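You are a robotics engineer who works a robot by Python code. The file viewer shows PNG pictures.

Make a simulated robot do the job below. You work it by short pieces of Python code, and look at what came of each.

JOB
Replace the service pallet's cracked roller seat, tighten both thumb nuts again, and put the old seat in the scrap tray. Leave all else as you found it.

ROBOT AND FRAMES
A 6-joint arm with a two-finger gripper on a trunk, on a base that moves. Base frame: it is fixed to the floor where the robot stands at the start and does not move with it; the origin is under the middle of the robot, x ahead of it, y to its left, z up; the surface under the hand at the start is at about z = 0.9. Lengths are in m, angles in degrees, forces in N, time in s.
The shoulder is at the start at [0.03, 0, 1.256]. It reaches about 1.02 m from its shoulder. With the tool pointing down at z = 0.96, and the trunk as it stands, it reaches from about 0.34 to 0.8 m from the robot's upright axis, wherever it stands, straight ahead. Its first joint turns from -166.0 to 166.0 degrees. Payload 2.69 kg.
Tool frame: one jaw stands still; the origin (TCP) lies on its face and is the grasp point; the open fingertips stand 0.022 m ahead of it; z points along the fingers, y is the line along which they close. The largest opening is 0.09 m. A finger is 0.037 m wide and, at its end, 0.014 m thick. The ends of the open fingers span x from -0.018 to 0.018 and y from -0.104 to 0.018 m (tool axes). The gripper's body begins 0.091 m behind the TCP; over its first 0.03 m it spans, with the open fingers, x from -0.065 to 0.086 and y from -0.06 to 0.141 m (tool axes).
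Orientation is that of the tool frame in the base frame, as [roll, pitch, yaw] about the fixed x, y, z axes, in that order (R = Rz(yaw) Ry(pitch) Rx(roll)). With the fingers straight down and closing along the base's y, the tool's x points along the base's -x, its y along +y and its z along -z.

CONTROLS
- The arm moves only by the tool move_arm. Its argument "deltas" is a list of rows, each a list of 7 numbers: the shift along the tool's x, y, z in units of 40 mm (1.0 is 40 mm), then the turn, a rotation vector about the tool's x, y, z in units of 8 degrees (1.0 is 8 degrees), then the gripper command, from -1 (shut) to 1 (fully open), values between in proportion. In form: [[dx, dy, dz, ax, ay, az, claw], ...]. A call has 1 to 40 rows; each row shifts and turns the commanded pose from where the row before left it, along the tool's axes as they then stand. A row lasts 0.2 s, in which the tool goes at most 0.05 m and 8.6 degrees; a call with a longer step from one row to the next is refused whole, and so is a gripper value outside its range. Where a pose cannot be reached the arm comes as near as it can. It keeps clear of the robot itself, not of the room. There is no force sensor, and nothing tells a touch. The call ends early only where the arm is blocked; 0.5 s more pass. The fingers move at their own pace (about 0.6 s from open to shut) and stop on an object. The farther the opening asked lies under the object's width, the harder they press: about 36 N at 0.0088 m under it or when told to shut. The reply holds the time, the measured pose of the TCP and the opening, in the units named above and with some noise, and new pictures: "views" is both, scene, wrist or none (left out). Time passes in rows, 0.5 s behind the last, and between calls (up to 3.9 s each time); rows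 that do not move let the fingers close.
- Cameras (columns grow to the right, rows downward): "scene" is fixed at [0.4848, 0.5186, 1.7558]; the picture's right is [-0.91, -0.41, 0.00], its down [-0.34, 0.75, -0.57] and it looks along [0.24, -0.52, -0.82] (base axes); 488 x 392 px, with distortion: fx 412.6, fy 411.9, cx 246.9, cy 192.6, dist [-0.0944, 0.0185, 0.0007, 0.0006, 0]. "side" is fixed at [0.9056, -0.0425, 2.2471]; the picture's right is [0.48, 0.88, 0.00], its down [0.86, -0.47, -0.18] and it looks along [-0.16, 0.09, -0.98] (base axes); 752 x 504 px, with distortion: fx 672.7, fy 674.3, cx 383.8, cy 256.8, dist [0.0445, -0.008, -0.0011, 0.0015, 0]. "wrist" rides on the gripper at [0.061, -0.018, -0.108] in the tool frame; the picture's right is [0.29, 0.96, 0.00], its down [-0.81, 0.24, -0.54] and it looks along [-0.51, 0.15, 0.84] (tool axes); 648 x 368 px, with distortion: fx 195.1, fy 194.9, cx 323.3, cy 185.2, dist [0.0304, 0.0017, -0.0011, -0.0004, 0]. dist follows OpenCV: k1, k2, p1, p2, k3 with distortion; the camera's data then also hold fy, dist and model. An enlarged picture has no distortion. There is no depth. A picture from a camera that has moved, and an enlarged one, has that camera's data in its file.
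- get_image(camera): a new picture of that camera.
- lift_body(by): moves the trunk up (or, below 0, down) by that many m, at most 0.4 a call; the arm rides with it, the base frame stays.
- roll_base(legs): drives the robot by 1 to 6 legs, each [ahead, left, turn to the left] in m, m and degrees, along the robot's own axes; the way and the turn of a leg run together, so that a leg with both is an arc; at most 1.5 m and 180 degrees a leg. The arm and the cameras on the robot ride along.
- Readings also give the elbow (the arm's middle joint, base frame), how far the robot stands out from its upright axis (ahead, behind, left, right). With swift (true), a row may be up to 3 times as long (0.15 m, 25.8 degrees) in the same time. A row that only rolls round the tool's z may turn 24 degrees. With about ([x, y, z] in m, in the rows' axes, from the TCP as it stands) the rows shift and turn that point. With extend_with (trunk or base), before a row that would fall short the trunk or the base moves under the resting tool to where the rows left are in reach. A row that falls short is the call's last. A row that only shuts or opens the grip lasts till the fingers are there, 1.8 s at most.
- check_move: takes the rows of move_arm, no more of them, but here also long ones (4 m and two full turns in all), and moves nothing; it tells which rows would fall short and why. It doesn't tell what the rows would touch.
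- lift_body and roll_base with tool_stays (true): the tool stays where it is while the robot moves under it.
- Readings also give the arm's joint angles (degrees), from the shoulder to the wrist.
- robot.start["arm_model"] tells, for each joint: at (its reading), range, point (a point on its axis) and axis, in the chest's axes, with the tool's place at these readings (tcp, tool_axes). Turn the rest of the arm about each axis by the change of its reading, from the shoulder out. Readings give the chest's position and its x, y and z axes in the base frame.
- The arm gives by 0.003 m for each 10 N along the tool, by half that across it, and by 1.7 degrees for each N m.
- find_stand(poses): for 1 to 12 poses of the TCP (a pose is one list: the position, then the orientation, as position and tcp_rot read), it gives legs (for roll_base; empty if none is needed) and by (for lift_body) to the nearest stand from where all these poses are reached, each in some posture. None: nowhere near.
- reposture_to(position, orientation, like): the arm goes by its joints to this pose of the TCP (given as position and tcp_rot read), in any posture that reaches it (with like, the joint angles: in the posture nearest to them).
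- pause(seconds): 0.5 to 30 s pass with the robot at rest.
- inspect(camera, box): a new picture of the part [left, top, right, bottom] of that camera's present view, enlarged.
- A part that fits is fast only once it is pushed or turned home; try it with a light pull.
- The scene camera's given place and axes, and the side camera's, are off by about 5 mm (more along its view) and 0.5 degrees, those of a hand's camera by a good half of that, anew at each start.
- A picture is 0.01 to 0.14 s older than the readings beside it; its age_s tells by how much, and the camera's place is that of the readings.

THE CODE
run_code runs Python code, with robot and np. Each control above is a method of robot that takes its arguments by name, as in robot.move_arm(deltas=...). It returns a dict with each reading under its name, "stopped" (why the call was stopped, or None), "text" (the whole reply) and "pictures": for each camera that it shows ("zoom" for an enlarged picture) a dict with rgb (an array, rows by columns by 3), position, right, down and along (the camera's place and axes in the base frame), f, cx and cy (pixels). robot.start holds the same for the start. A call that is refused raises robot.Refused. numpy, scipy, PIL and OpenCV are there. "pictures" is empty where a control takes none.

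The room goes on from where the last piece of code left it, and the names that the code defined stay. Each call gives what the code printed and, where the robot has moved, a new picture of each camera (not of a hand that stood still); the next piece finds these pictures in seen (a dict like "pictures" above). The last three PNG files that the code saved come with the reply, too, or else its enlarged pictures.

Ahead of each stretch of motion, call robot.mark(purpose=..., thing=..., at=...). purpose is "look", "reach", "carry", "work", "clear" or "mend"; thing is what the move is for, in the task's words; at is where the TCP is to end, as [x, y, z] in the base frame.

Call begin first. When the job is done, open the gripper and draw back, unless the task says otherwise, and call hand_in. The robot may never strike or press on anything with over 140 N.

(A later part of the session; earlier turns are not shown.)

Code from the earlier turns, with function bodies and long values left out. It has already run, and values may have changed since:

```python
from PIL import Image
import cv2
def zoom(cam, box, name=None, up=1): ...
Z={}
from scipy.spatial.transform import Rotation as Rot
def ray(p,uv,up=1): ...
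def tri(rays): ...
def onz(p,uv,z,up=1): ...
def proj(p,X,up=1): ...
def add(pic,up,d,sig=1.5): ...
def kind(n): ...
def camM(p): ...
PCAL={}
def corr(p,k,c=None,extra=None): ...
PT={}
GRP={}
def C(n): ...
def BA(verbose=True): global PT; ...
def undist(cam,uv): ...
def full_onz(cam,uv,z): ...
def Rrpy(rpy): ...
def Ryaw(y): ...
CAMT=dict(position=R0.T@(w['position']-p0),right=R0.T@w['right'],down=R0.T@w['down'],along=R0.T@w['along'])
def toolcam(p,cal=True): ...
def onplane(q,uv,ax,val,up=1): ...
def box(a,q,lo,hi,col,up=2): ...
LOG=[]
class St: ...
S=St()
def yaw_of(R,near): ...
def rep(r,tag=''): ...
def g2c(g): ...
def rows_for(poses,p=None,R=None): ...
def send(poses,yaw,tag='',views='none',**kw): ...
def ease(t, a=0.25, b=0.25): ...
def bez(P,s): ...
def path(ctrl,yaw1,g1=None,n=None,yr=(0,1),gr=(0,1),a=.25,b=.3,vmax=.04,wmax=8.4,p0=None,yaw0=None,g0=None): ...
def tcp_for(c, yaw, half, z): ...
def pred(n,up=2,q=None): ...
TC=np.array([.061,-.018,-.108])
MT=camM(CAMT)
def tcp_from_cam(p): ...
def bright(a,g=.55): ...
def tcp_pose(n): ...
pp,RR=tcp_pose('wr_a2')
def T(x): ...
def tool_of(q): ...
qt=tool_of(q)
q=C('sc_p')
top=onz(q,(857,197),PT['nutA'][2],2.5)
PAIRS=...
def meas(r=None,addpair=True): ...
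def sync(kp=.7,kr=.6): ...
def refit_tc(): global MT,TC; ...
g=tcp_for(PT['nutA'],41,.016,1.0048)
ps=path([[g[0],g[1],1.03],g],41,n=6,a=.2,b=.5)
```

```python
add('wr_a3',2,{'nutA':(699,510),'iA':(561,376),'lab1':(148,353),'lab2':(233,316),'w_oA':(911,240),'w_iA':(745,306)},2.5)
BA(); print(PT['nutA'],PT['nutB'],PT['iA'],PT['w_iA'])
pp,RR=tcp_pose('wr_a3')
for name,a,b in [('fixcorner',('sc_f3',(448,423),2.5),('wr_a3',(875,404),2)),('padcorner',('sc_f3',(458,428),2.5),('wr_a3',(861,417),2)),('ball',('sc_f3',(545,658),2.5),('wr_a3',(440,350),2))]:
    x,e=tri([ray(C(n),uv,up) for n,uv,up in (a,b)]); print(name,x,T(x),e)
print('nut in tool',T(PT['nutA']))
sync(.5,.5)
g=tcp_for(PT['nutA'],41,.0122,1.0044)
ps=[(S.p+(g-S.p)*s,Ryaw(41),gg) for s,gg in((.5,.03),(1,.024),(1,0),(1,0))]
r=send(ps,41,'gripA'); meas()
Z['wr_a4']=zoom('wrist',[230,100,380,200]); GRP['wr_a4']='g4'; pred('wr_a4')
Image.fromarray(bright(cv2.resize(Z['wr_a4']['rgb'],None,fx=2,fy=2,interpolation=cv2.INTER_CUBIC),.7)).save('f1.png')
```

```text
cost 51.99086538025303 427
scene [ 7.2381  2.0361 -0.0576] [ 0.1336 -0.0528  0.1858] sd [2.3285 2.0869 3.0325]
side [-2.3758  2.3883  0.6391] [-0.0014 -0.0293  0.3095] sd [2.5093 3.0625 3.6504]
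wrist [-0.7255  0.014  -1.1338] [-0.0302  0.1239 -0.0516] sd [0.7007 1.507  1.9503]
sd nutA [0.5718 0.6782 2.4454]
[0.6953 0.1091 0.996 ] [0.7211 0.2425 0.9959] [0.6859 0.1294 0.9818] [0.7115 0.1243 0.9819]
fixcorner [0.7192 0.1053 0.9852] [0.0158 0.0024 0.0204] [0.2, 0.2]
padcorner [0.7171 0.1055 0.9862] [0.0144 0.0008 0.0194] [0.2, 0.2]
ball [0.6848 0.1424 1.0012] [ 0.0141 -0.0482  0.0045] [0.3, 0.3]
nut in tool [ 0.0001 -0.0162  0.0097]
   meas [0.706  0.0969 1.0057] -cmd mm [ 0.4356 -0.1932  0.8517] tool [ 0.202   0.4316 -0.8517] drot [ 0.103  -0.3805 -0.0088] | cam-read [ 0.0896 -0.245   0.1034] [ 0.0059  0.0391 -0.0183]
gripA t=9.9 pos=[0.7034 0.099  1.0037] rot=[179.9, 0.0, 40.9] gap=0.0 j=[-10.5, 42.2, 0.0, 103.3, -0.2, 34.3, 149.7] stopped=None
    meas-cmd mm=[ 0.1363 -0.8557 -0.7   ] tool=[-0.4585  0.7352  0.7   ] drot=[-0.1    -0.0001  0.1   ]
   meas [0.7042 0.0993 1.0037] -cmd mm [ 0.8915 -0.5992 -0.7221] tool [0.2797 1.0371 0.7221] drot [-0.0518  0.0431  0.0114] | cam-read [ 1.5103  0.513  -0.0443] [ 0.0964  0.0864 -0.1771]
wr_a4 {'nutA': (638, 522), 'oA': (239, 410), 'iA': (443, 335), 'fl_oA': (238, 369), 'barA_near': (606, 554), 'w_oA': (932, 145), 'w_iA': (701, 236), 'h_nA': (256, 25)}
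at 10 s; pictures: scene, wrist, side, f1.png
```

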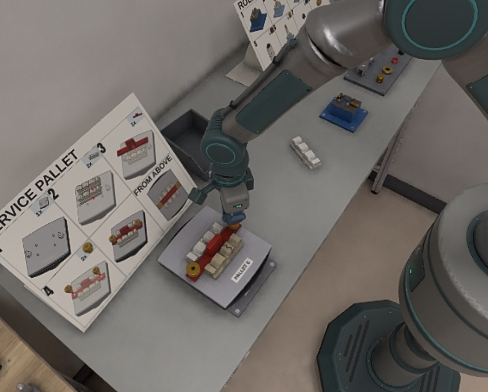

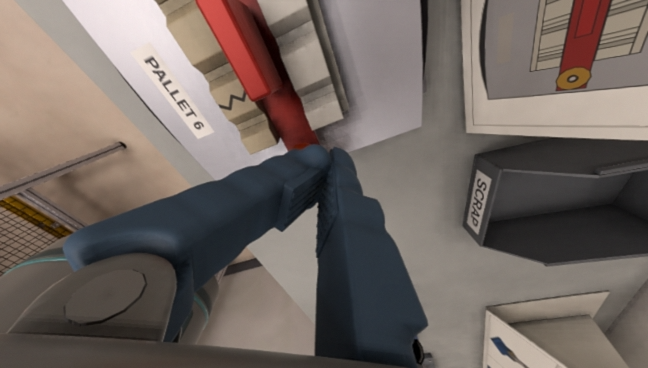

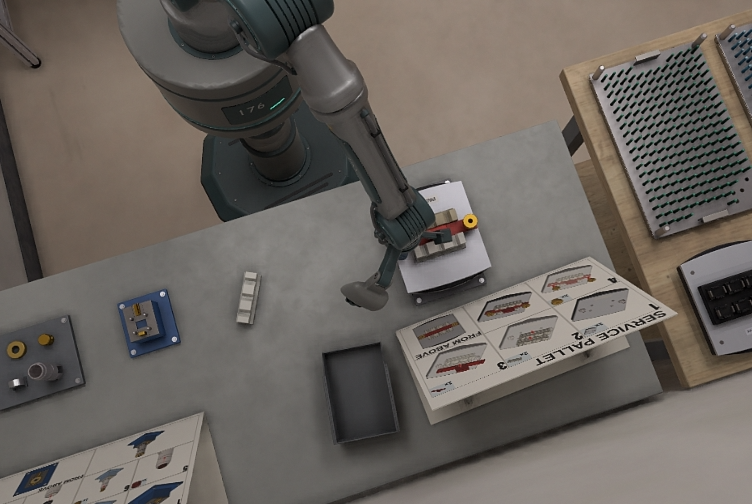

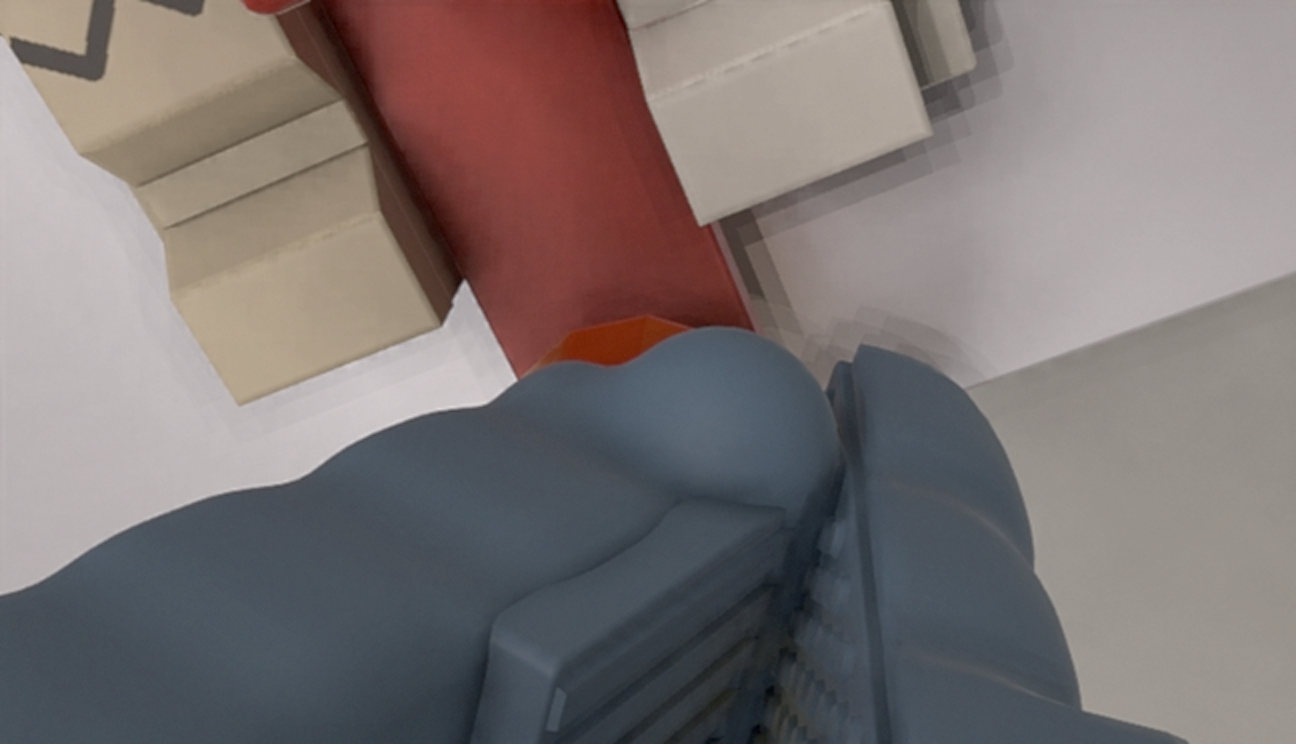

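```python
Z['sc_f4']=zoom('scene',[205,195,265,248]); 
Image.fromarray(bright(cv2.resize(Z['sc_f4']['rgb'],None,fx=2.5,fy=2.5,interpolation=cv2.INTER_CUBIC),.7)).save('f2.png')
Z['wr_a4b']=zoom('wrist',[270,135,378,197]); GRP['wr_a4b']='g4'
Image.fromarray(bright(cv2.resize(Z['wr_a4b']['rgb'],None,fx=2,fy=2,interpolation=cv2.INTER_CUBIC),.45)).save('f1.png')
add('wr_a4',2,{'oA':(240,405),'iA':(441,326),'w_oA':(933,134),'w_iA':(700,226)},2.5); BA()
q=toolcam(Z['wr_a4'])
for xx in(.012,.0135,.015):
    print(xx,[onplane(q,uv,0,xx,2) for uv in [(552,675),(783,515),(838,450),(728,425),(700,326),(560,361)]])
print([onplane(q,uv,1,0,2) for uv in [(838,450),(838,365),(828,545)]])
q=toolcam(Z['wr_t'])
print('open',[onplane(q,uv,0,.0135,2) for uv in [(75,420),(87,247),(107,203)]])
q=toolcam(Z['wr_f2b'])
print('g36',[onplane(q,uv,0,.0135,2) for uv in [(428,355),(555,212),(585,170),(478,168)]])
```

```text
cost 54.28968347919056 441
scene [ 7.0513  2.0321 -0.2923] [ 0.1251 -0.0504  0.1847] sd [2.3169 2.0691 3.0007]
side [-2.2472  2.4791  0.3864] [-0.0003 -0.0278  0.311 ] sd [2.5005 3.0697 3.601 ]
wrist [-0.7306  0.0685 -1.0536] [-0.0182  0.1244 -0.0402] sd [0.6927 1.4995 1.9465]
sd nutA [0.5642 0.6652 2.4297]
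0.012 [array([ 0.012 , -0.0181, -0.0372]), array([ 0.012 , -0.0039, -0.0095]), array([0.012 , 0.001 , 0.0049]), array([ 0.012 , -0.0087,  0.0039]), array([ 0.012 , -0.0121,  0.0243]), array([ 0.012 , -0.0234,  0.0074])]
0.0135 [array([ 0.0135, -0.0181, -0.0394]), array([ 0.0135, -0.0044, -0.0125]), array([0.0135, 0.0004, 0.0015]), array([ 0.0135, -0.009 ,  0.0005]), array([ 0.0135, -0.0123,  0.0203]), array([ 0.0135, -0.0233,  0.0039])]
0.015 [array([ 0.015 , -0.0182, -0.0415]), array([ 0.015 , -0.0048, -0.0154]), array([ 0.015 , -0.0002, -0.0019]), array([ 0.015 , -0.0093, -0.0028]), array([ 0.015 , -0.0125,  0.0163]), array([ 0.015 , -0.0232,  0.0005])]
[array([ 0.0145,  0.    , -0.0006]), array([0.016 , 0.    , 0.0137]), array([ 0.0109,  0.    , -0.0103])]
open [array([ 0.0135, -0.0727, -0.0366]), array([ 0.0135, -0.0888, -0.0105]), array([ 0.0135, -0.0936, -0.0006])]
g36 [array([ 0.0135, -0.0406, -0.0304]), array([ 0.0135, -0.0388, -0.0007]), array([ 0.0135, -0.0387,  0.0111]), array([ 0.0135, -0.0473,  0.0044])]
at 10 s; pictures: f2.png, f1.png
```

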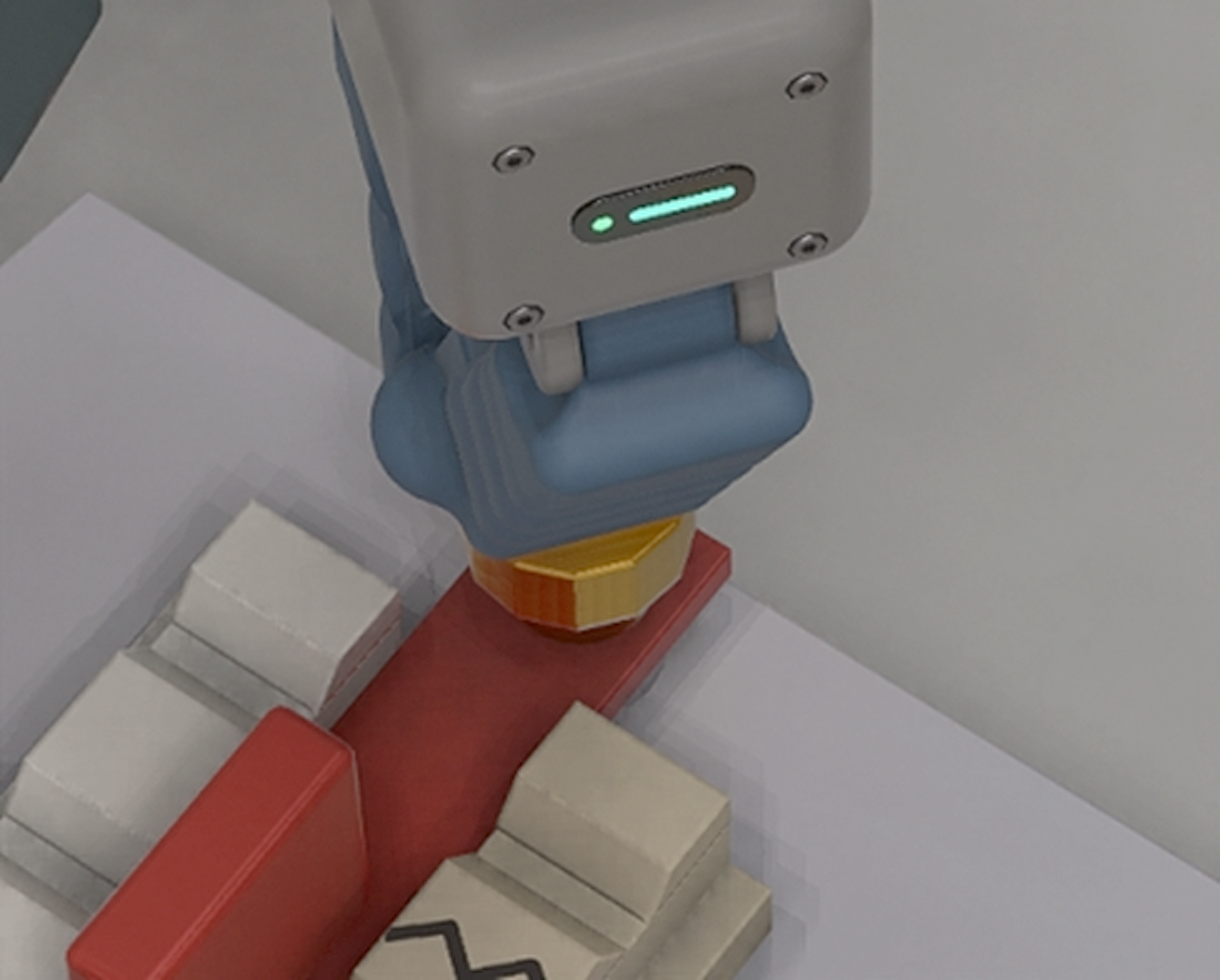

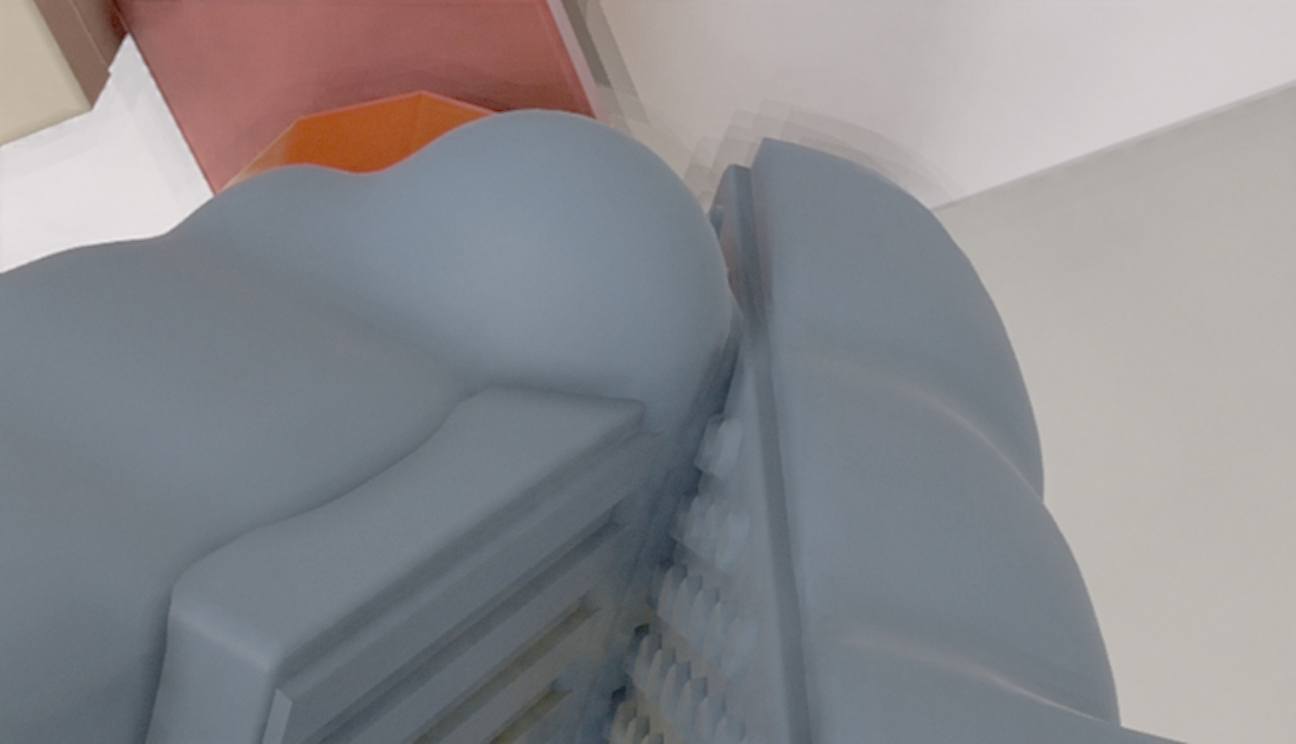

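```python
def send2(poses,yaw,about,tag='',views='none',check=False):
    ab=np.array(about,float)
    rows=rows_for([(P+Q@ab,Q,g) for P,Q,g in poses],S.p+S.R@ab,S.R)
    rows=[[0.0 if abs(x)<1e-7 else x for x in r_] for r_ in rows]
    if check:
        print(robot.check_move(deltas=rows,about=ab.tolist())['text']); return
    r=robot.move_arm(deltas=rows,about=ab.tolist(),views=views)
    S.p,S.R,S.g=poses[-1][0].copy(),poses[-1][1].copy(),poses[-1][2]; S.yaw=yaw
    rep(r,tag)
    if r['stopped']: print(r['text'])
    return r
def npose(c,yaw,half,z,g,xo=0):
    R=Ryaw(yaw); p=np.array([c[0],c[1],z])+R[:,1]*half-R[:,0]*xo; p[2]=z; return (p,R,g)
cA=PT['nutA'].copy(); print(cA)
seq=[(41,.015,1.006,.034),(41,.0165,1.009,.034),(47,.0165,1.012,.034),(55,.0165,1.012,.034)]
seq+=[(y,.0165,1.012,.034) for y in np.r_[70,np.linspace(92,246,8),262,270]]
seq+=[(277,.0165,1.011,.034),(281,.0165,1.008,.034),(281,.016,1.003,.034),(281,.016,.9995,.034),(281,.016,.9975,.034)]
ps=[npose(cA,*s) for s in seq]
robot.mark(purpose='mend',thing='thumb nut',at=ps[-1][0].tolist())
send2(ps,281,[0,-.0165,0],check=True)
r=send2(ps,281,[0,-.0165,0],'regripA'); meas()
Z['wr_a5']=zoom('wrist',[170,70,410,230],'wr_a5.png',2); GRP['wr_a5']='g5'; pred('wr_a5')
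Z['sc_f5']=zoom('scene',[200,190,270,250],'sc_f5.png',2.5)
```

```text
[0.6954 0.1092 0.9959]
every row is in reach
Traceback (most recent call last):
  File "code21", line 21, in <module>
    r=send2(ps,281,[0,-.0165,0],'regripA'); meas()
  File "code21", line 7, in send2
    r=robot.move_arm(deltas=rows,about=ab.tolist(),views=views)
Refused: row 5 steps farther than a row can; nothing moved
at 10 s; pictures: scene, wrist, side
```

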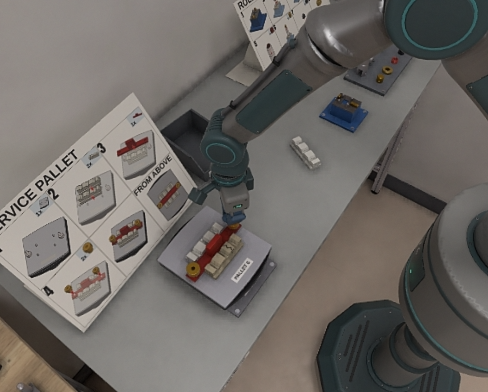

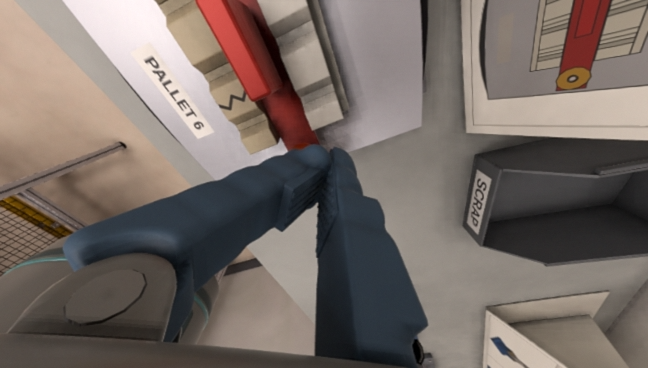

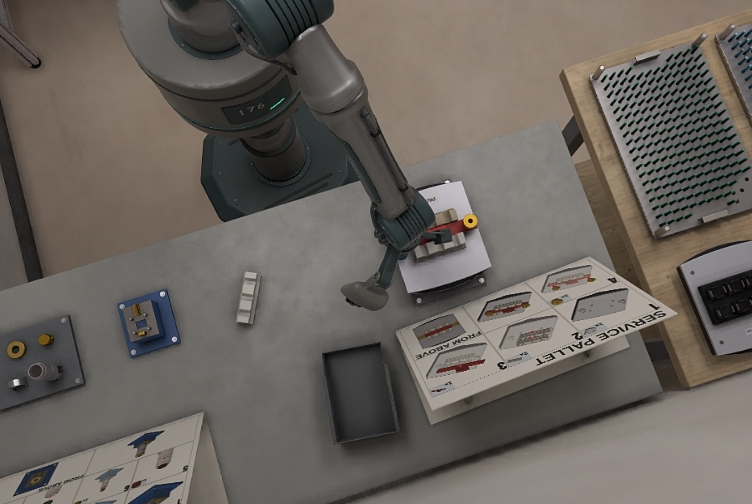

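```python
seq=[(41,.015,1.006,.034),(44,.0165,1.009,.034)]
seq+=[(y,.0165,1.012,.034) for y in np.linspace(51,270,27)]
seq+=[(277,.0165,1.011,.034),(281,.0165,1.008,.034),(281,.016,1.003,.034),(281,.016,.9995,.034),(281,.016,.9975,.034)]
ps=[npose(cA,*s) for s in seq]
robot.mark(purpose='mend',thing='thumb nut',at=ps[-1][0].tolist())
r=send(ps,281,'regripA'); meas()
Z['wr_a5']=zoom('wrist',[170,70,410,230],'wr_a5.png',2); GRP['wr_a5']='g5'; pred('wr_a5')
Z['sc_f5']=zoom('scene',[200,190,270,250],'sc_f5.png',2.5)
```

```text
regripA t=17.2 pos=[0.6804 0.1067 0.9975] rot=[-180.0, 0.2, -79.3] gap=0.0338 j=[-11.6, 41.0, 0.0, 107.6, 0.4, 31.2, -89.4] stopped=None
    meas-cmd mm=[0.7411 0.5521 0.    ] tool=[-0.4006 -0.8328 -0.    ] drot=[ 0.0005 -0.2     0.3   ]
   meas [0.6802 0.1069 0.9978] -cmd mm [0.5864 0.7169 0.2586] tool [-0.5919 -0.7124 -0.2586] drot [ 0.0122 -0.1824  0.3247] | cam-read [-0.3094  0.3296  0.5172] [0.0236 0.0351 0.0494]
wr_a5 {'nutA': (694, 469), 'oA': (809, 615), 'iA': (704, 548), 'fl_oA': (832, 579), 'lab1': (910, 702), 'lab2': (855, 668), 'barA_near': (822, 377), 'w_oA': (433, 377), 'w_iA': (565, 460), 'h_fA': (468, 719)}
at 17 s; pictures: scene, wrist, side, wr_a5.png, sc_f5.png
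```

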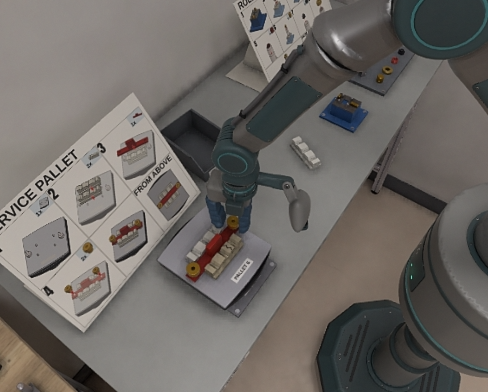

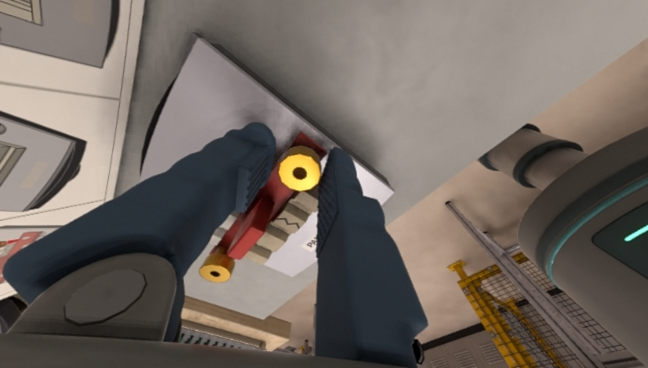

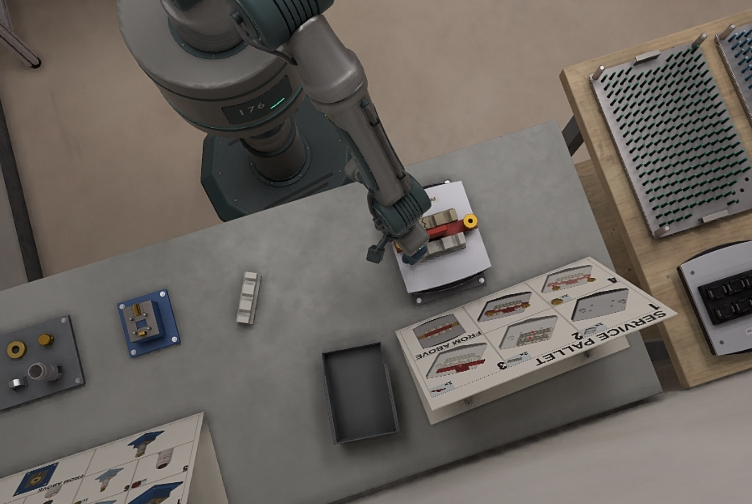

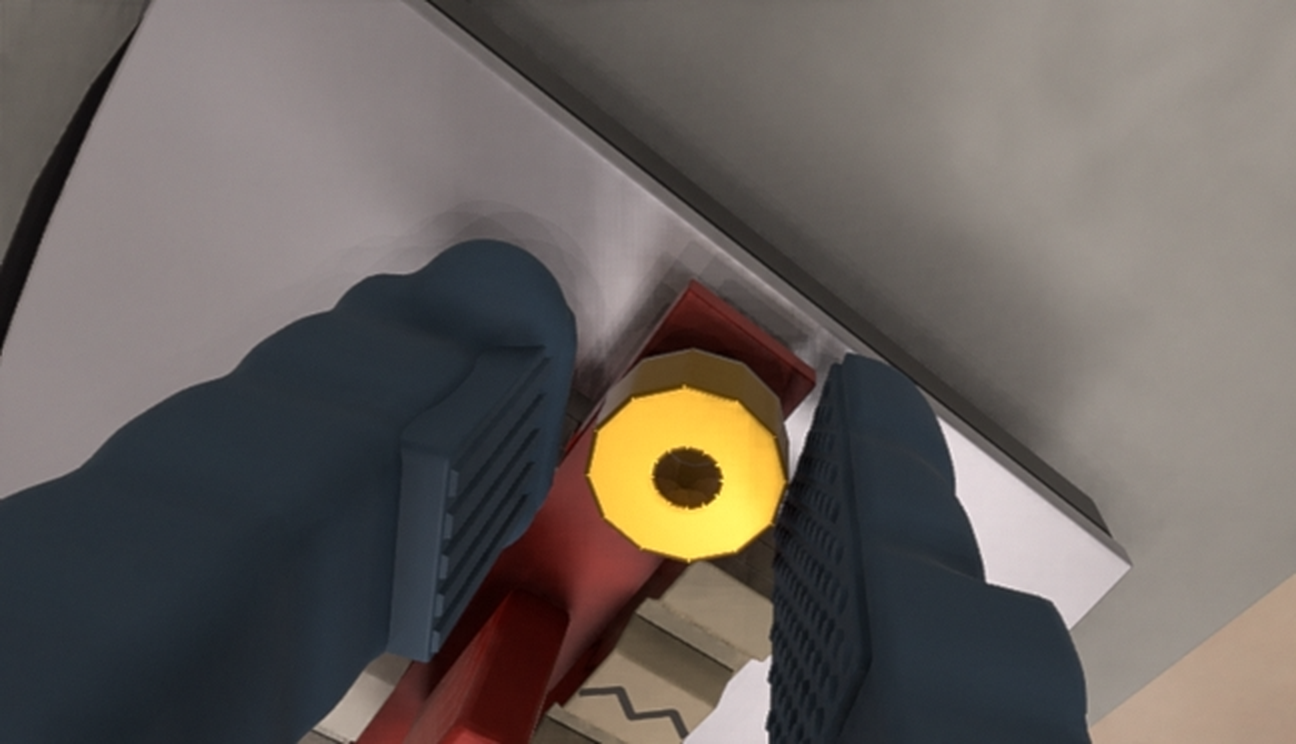

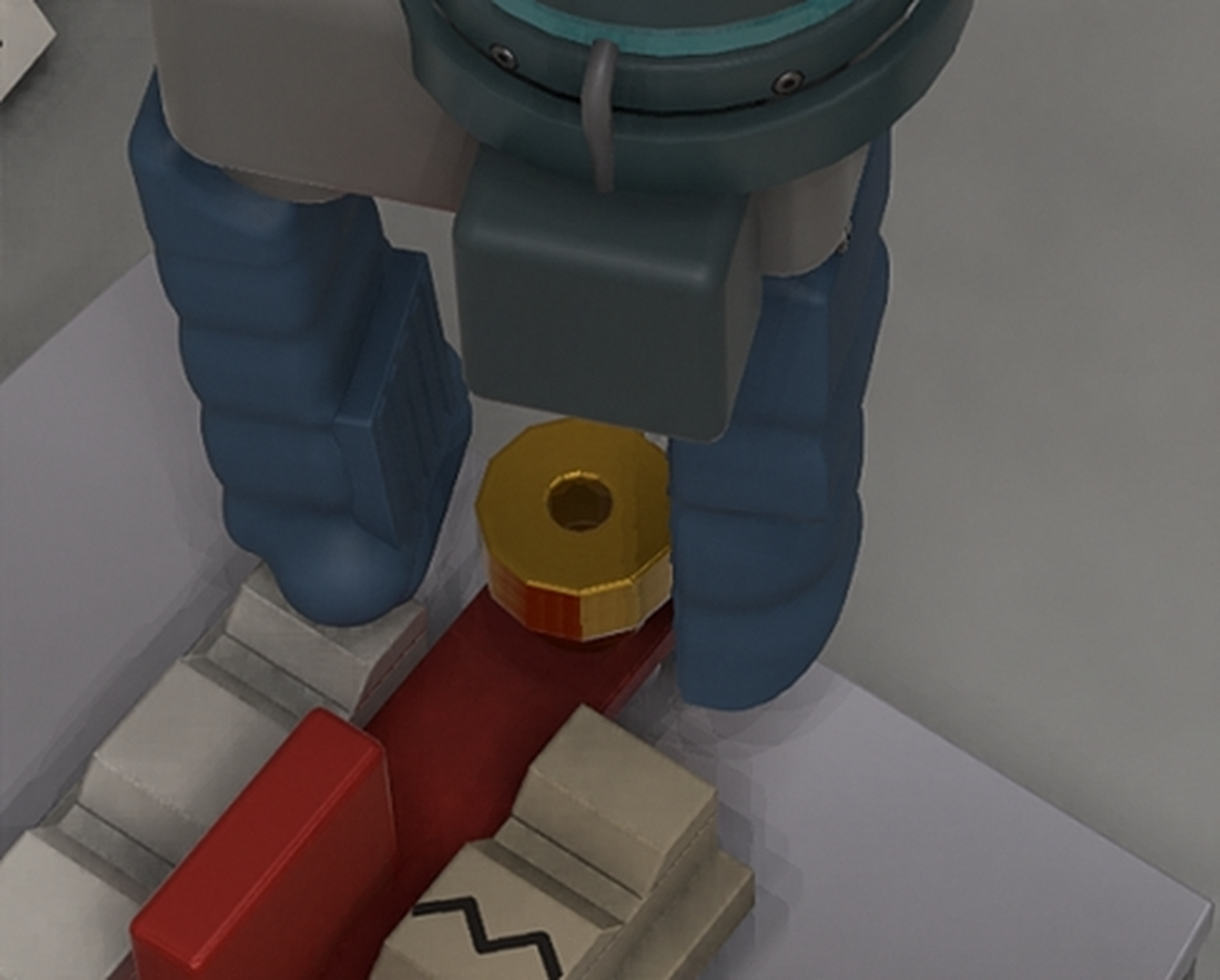

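```python
add('wr_a5',2,{'nutA':(687,478),'iA':(695,559),'barA_near':(816,385)},2.5)
Z['wr_b5']=zoom('wrist',[170,230,280,300]); GRP['wr_b5']='g5'
BA(); refit_tc(); print(PT['nutA'],PT['nutB'],PT['iA'],PCAL['g5'])
pp,RR=tcp_pose('wr_a5'); print('nut in tool',T(PT['nutA']))
sync(.5,.3)
cA=PT['nutA'].copy()
ps=[npose(cA,281,h,.9970,g) for h,g in((.0145,.03),(.0125,.024),(.0122,0),(.0122,0))]
robot.mark(purpose='work',thing='thumb nut',at=ps[-1][0].tolist())
r=send(ps,281,'gripA'); meas()
Z['wr_a6']=zoom('wrist',[230,100,380,200]); GRP['wr_a6']='g6'; pred('wr_a6')
Image.fromarray(bright(cv2.resize(Z['wr_a6']['rgb'],None,fx=2,fy=2,interpolation=cv2.INTER_CUBIC),.7)).save('f1.png')
Z['sc_f6']=zoom('scene',[200,190,270,250],'sc_f6.png',2.5)
```

```text
cost 57.03453680476187 453
scene [ 5.8385  2.1436 -2.63  ] [ 0.0954 -0.0099  0.2985] sd [1.969  2.0677 2.4295]
side [-2.5243  2.3516 -2.6764] [-0.0168  0.0185  0.4163] sd [2.5184 3.0575 2.8192]
wrist [-0.4873 -1.0309 -1.4991] [-0.0611  0.0852  0.0617] sd [0.3585 1.333  1.9836]
sd nutA [0.2838 0.3288 2.4262]
TC [ 0.0617 -0.018  -0.1073] 6
[0.6959 0.1099 0.9953] [0.7222 0.2437 0.9953] [0.6866 0.1304 0.9811] [-0.     -0.0001 -0.0001 -0.0005  0.      0.0002]
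nut in tool [ 0.0001 -0.016   0.0025]
   meas [0.6803 0.107  0.9977] -cmd mm [0.6601 0.8157 0.2111] tool [-0.6748 -0.8036 -0.2111] drot [ 0.0018 -0.1958  0.3369] | cam-read [-0.162   0.5272  0.4222] [0.0026 0.0084 0.0737]
gripA t=18.3 pos=[0.6836 0.1074 0.9961] rot=[179.6, -0.2, -78.8] gap=0.0259 j=[-11.7, 41.6, 0.0, 106.6, -0.4, 32.1, -89.0] stopped=None
    meas-cmd mm=[-0.3304 -0.1947 -0.9   ] tool=[0.1281 0.3615 0.9   ] drot=[-0.3997  0.2007 -0.1993]
   meas [0.6833 0.1082 0.9967] -cmd mm [-0.6662  0.5723 -0.3165] tool [-0.6889  0.5448  0.3165] drot [-0.3975  0.2293 -0.1317] | cam-read [-0.6716  1.5339  1.1669] [0.004  0.0567 0.1354]
wr_a6 {'nutA': (642, 543), 'iA': (651, 669), 'fl_oA': (850, 717), 'barA_near': (841, 395), 'w_oA': (223, 394), 'w_iA': (431, 527)}
at 18 s; pictures: scene, wrist, side, f1.png, sc_f6.png
```

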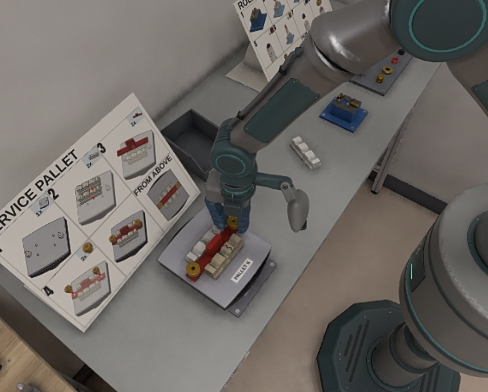

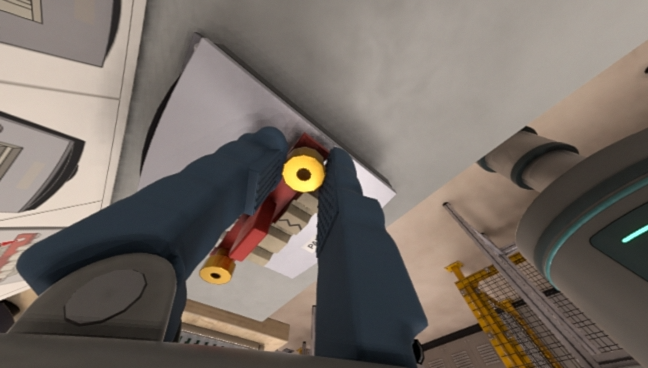

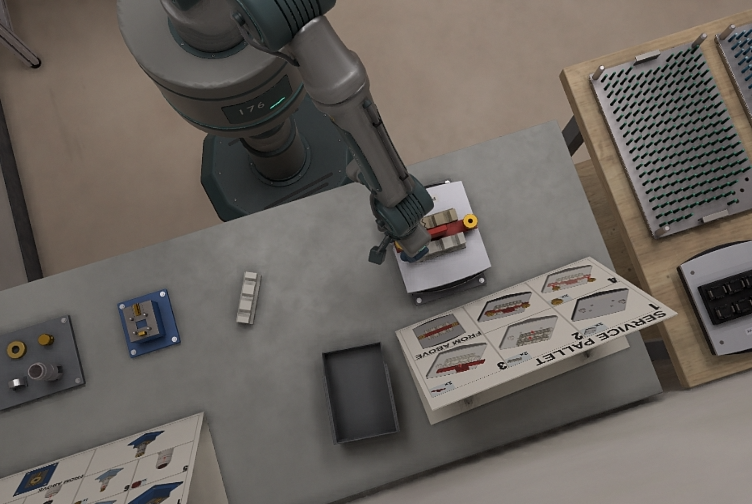

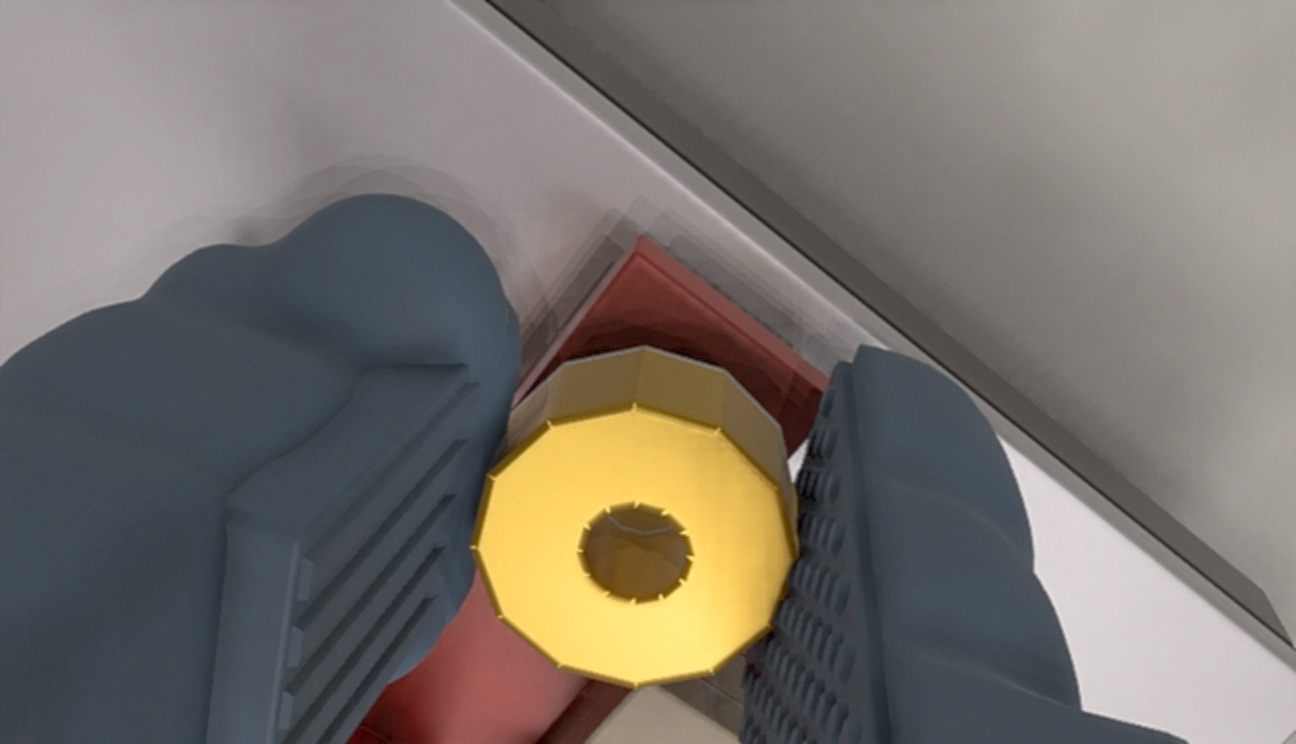

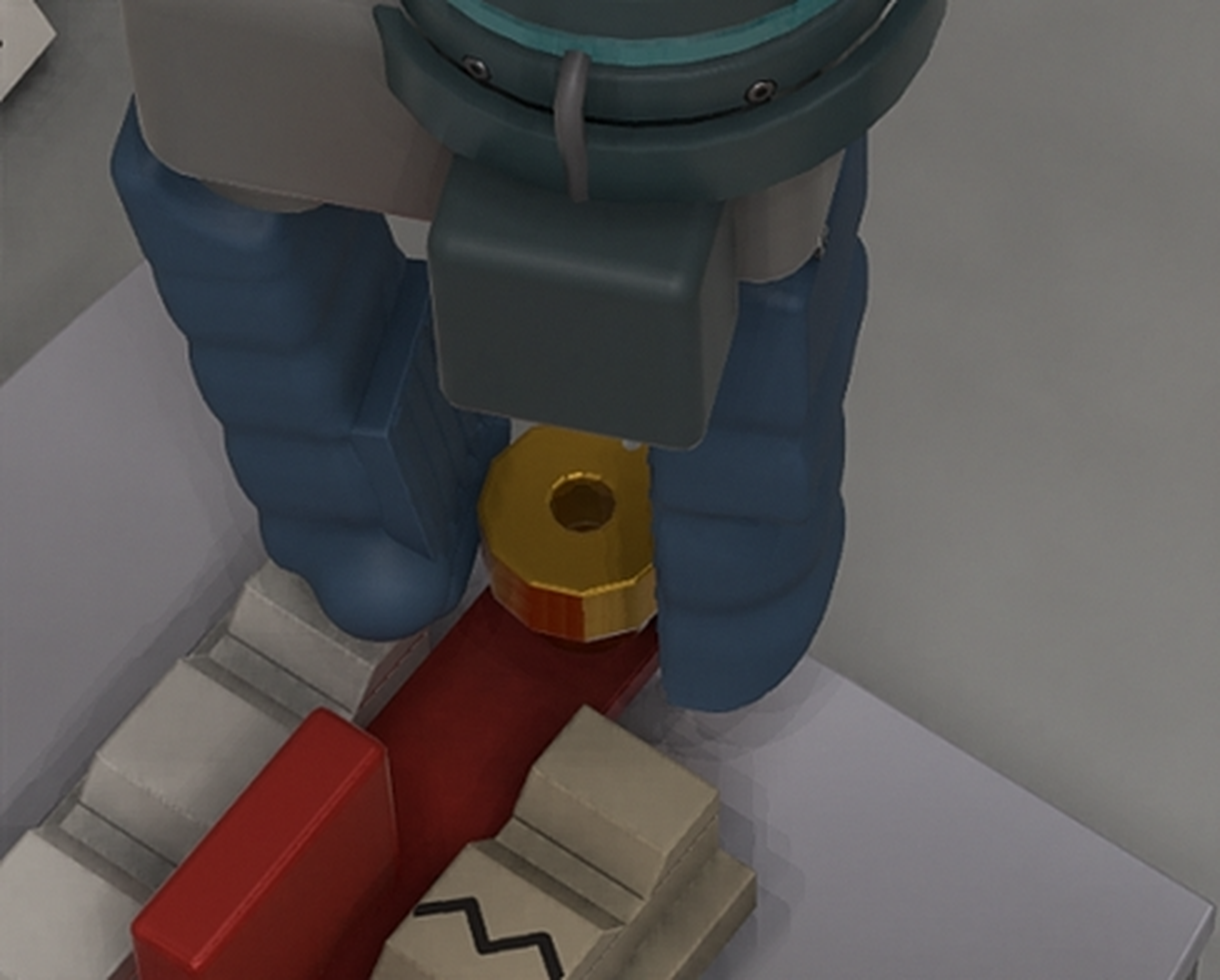

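```python
def turn(c,y0,y1,z0,z1,half=.0128,g=0,xo=0,wmax=8.5,a=.12,b=.15):
    for n in range(2,41):
        s=ease(np.arange(n+1)/n,a,b)
        if np.abs(np.diff(s)).max()*abs(y1-y0)<=wmax: break
    return [npose(c,y0+(y1-y0)*x,half,z0+(z1-z0)*x,g,xo) for x in s[1:]]
ps=turn(cA,281,361,.997,.9977)
print(len(ps),robot.check_move(deltas=rows_for(ps))['text'])
robot.mark(purpose='work',thing='thumb nut',at=ps[-1][0].tolist())
r=send(ps,361,'turnA1'); meas()
Z['wr_a7']=zoom('wrist',[200,70,410,220]); GRP['wr_a7']='g7'; pred('wr_a7')
Image.fromarray(bright(cv2.resize(Z['wr_a7']['rgb'],None,fx=2,fy=2,interpolation=cv2.INTER_CUBIC),.7)).save('f1.png')
Z['sc_f7']=zoom('scene',[200,190,270,250],'sc_f7.png',2.5)
```

```text
11 every row is in reach
turnA1 t=20.8 pos=[0.6947 0.0972 0.9969] rot=[179.7, 0.0, 1.1] gap=0.0259 j=[-10.4, 42.3, 0.0, 104.7, -0.5, 32.9, -170.3] stopped=None
    meas-cmd mm=[-1.4297  0.0755 -0.8   ] tool=[-1.4281 -0.1004  0.8   ] drot=[-0.3     0.0003 -0.1   ]
   meas [0.6949 0.097  0.997 ] -cmd mm [-1.2163 -0.1169 -0.6575] tool [-1.2181  0.0957  0.6575] drot [-0.2778  0.0061 -0.0938] | cam-read [ 0.4268 -0.3848  0.2849] [0.0444 0.0118 0.0124]
wr_a7 {'nutA': (641, 512), 'oA': (439, 592), 'iA': (492, 480), 'fl_oA': (450, 566), 'lab1': (291, 649), 'lab2': (315, 588), 'barA_near': (697, 532), 'w_oA': (640, 164), 'w_iA': (567, 323), 'h_nA': (201, 410), 'h_fA': (221, 331)}
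at 21 s; pictures: scene, wrist, side, f1.png, sc_f7.png
```

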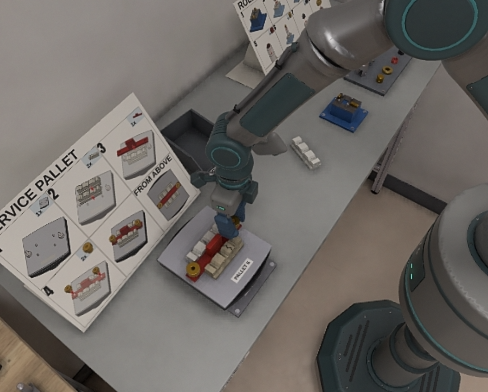

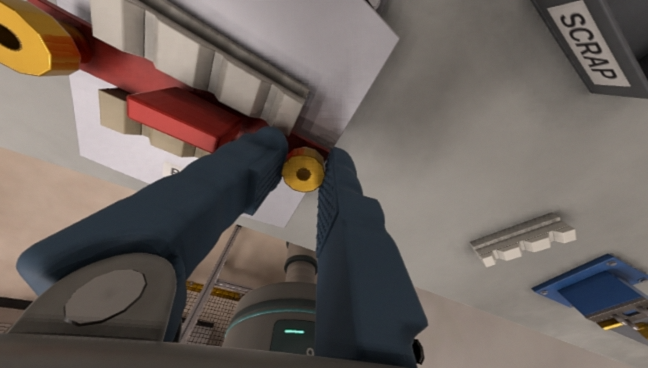

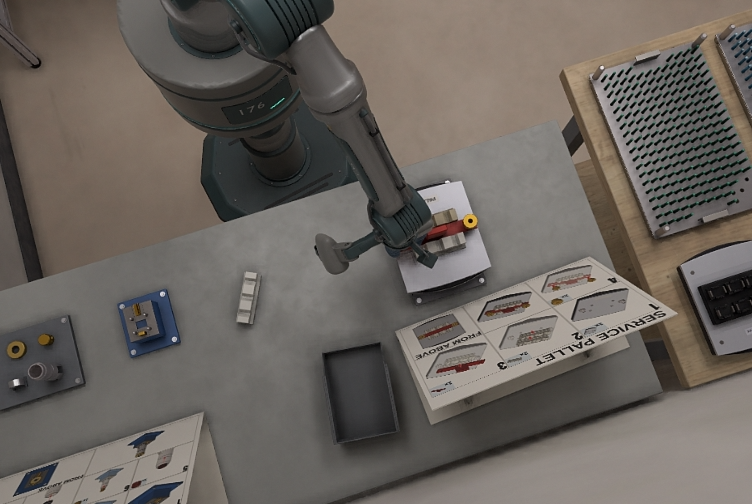

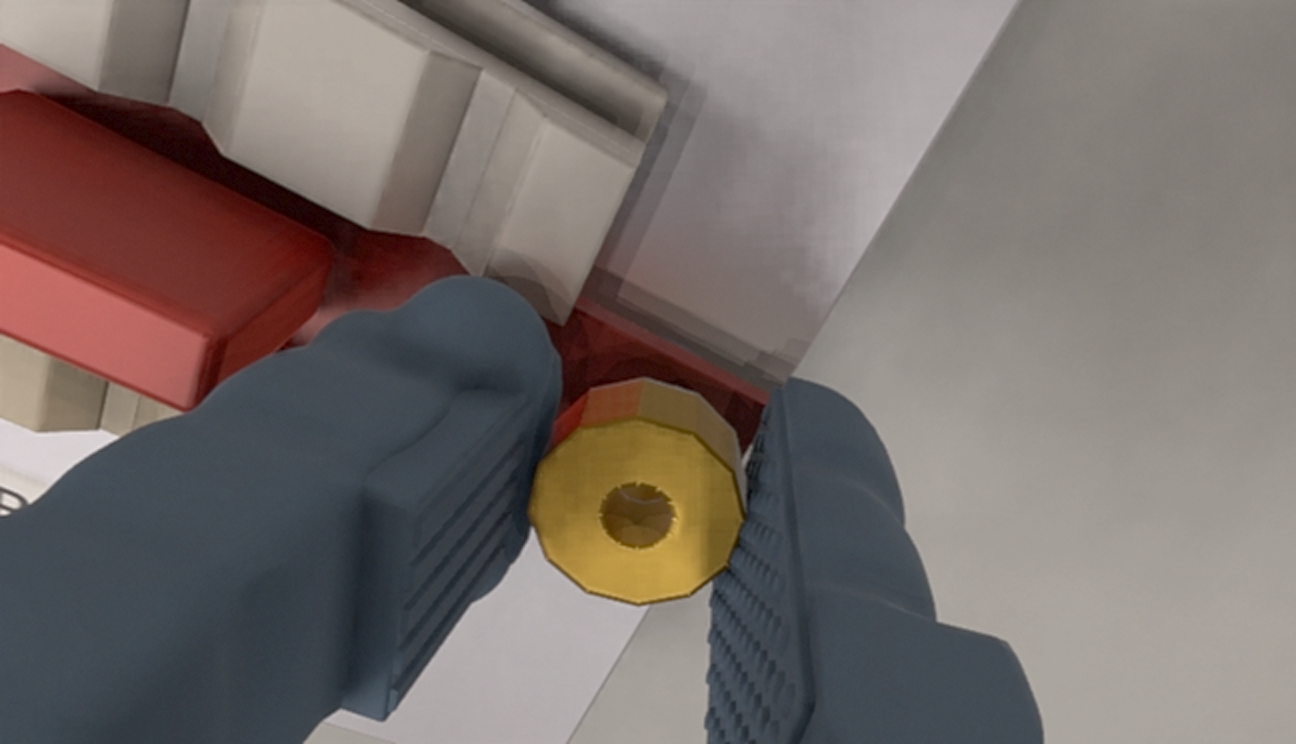

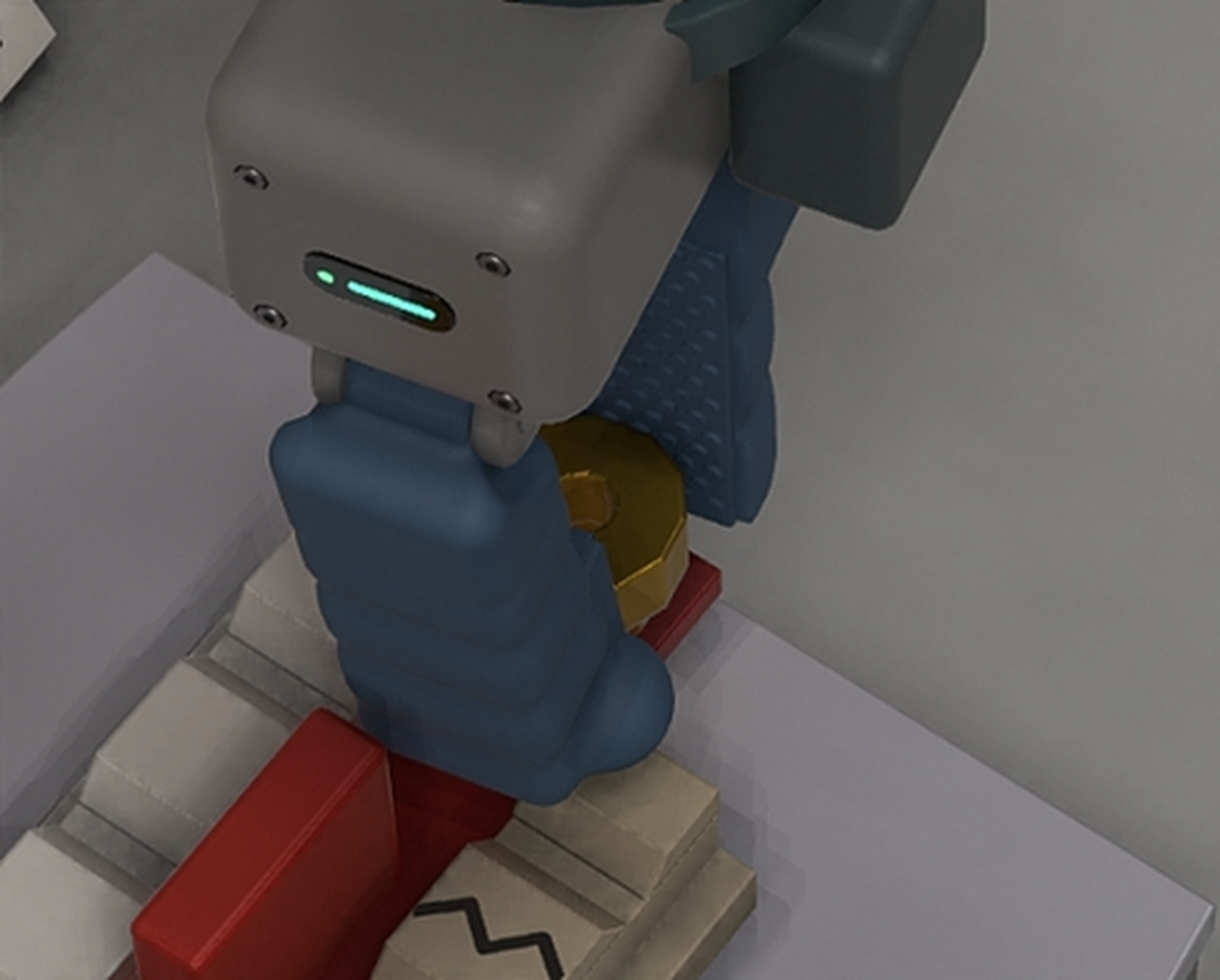

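```python
def regrip(c,y0,y1,z0,z1,xo=0,go=.034,ho=.017,close=True):
    ps=[npose(c,y0,.0145,z0,go,xo),npose(c,y0,ho,z0,go,xo)]
    ps+=turn(c,y0,y1,z0,z1,ho,go,xo)
    if close: ps+=[npose(c,y1,.0145,z1,.029,xo),npose(c,y1,.0128,z1,.022,xo),npose(c,y1,.0128,z1,0,xo)]
    return ps
ps=regrip(cA,361,271,.9977,.9975)
robot.mark(purpose='work',thing='thumb nut',at=ps[-1][0].tolist())
r=send(ps,271,'regripA2'); meas()
Z['wr_a8']=zoom('wrist',[230,100,380,200]); GRP['wr_a8']='g8'; pred('wr_a8')
Image.fromarray(bright(cv2.resize(Z['wr_a8']['rgb'],None,fx=2,fy=2,interpolation=cv2.INTER_CUBIC),.7)).save('f1.png')
Z['sc_f8']=zoom('scene',[200,190,270,250],'sc_f8.png',2.5)
def crop(n,X,half=50,k=7):
    c=proj(C(n),X)[0]; M=np.array([[1/k,0,c[0]-half],[0,1/k,c[1]-half]])
    return cv2.warpAffine(Z[n]['rgb'],M,(2*half*k,2*half*k),flags=cv2.INTER_CUBIC|cv2.WARP_INVERSE_MAP)
def shift(n0,n1,X,half=14,srch=16,k=5):
    a=crop(n0,X,half,k).astype(np.float32); b=crop(n1,X,half+srch,k).astype(np.float32)
    m=cv2.matchTemplate(b,a,cv2.TM_CCOEFF_NORMED); _,v,_,l=cv2.minMaxLoc(m)
    return np.array(l)/k-srch,round(v,2)
for n in('sc_f6','sc_f8'):
    print(n,Z[n]['f'],Z[n]['cx'],Z[n]['cy'],'nut',shift('sc_f5',n,PT['nutA'],18),'seat',shift('sc_f5',n,PT['oA']),shift('sc_f5',n,PT['iA']))
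print('px per mm up',(proj(C('sc_f5'),cA+[0,0,.001])-proj(C('sc_f5'),cA))[0])
```

```text
regripA2 t=25.1 pos=[0.6825 0.1108 0.9975] rot=[179.6, -0.2, -88.9] gap=0.0259 j=[-12.0, 41.4, 0.0, 106.8, -0.2, 32.0, -79.0] stopped=None
    meas-cmd mm=[-0.6082  1.1008  0.    ] tool=[-1.1113  0.5889  0.    ] drot=[-0.3998  0.2003 -0.0993]
   meas [0.6825 0.1101 0.9975] -cmd mm [-0.5708  0.3547  0.004 ] tool [-0.3646  0.5645 -0.004 ] drot [-0.3622  0.2462 -0.1498] | cam-read [ 0.0749 -1.4923  0.0079] [ 0.0754  0.0921 -0.1006]
wr_a8 {'nutA': (633, 558), 'iA': (681, 680), 'fl_oA': (899, 700), 'barA_near': (824, 382), 'w_oA': (225, 477), 'w_iA': (443, 573)}
sc_f6 2683.0 321.8 16.9 nut (array([1.2, 0.2]), 0.98) seat (array([0.6, 0.6]), 0.96) (array([0.8, 0.4]), 1.0)
sc_f8 2683.0 321.8 16.9 nut (array([1.8, 0.6]), 0.86) seat (array([0.6, 2.6]), 0.92) (array([1. , 1.8]), 0.99)
px per mm up [-0.0924 -1.5718]
at 25 s; pictures: scene, wrist, side, f1.png, sc_f8.png
```

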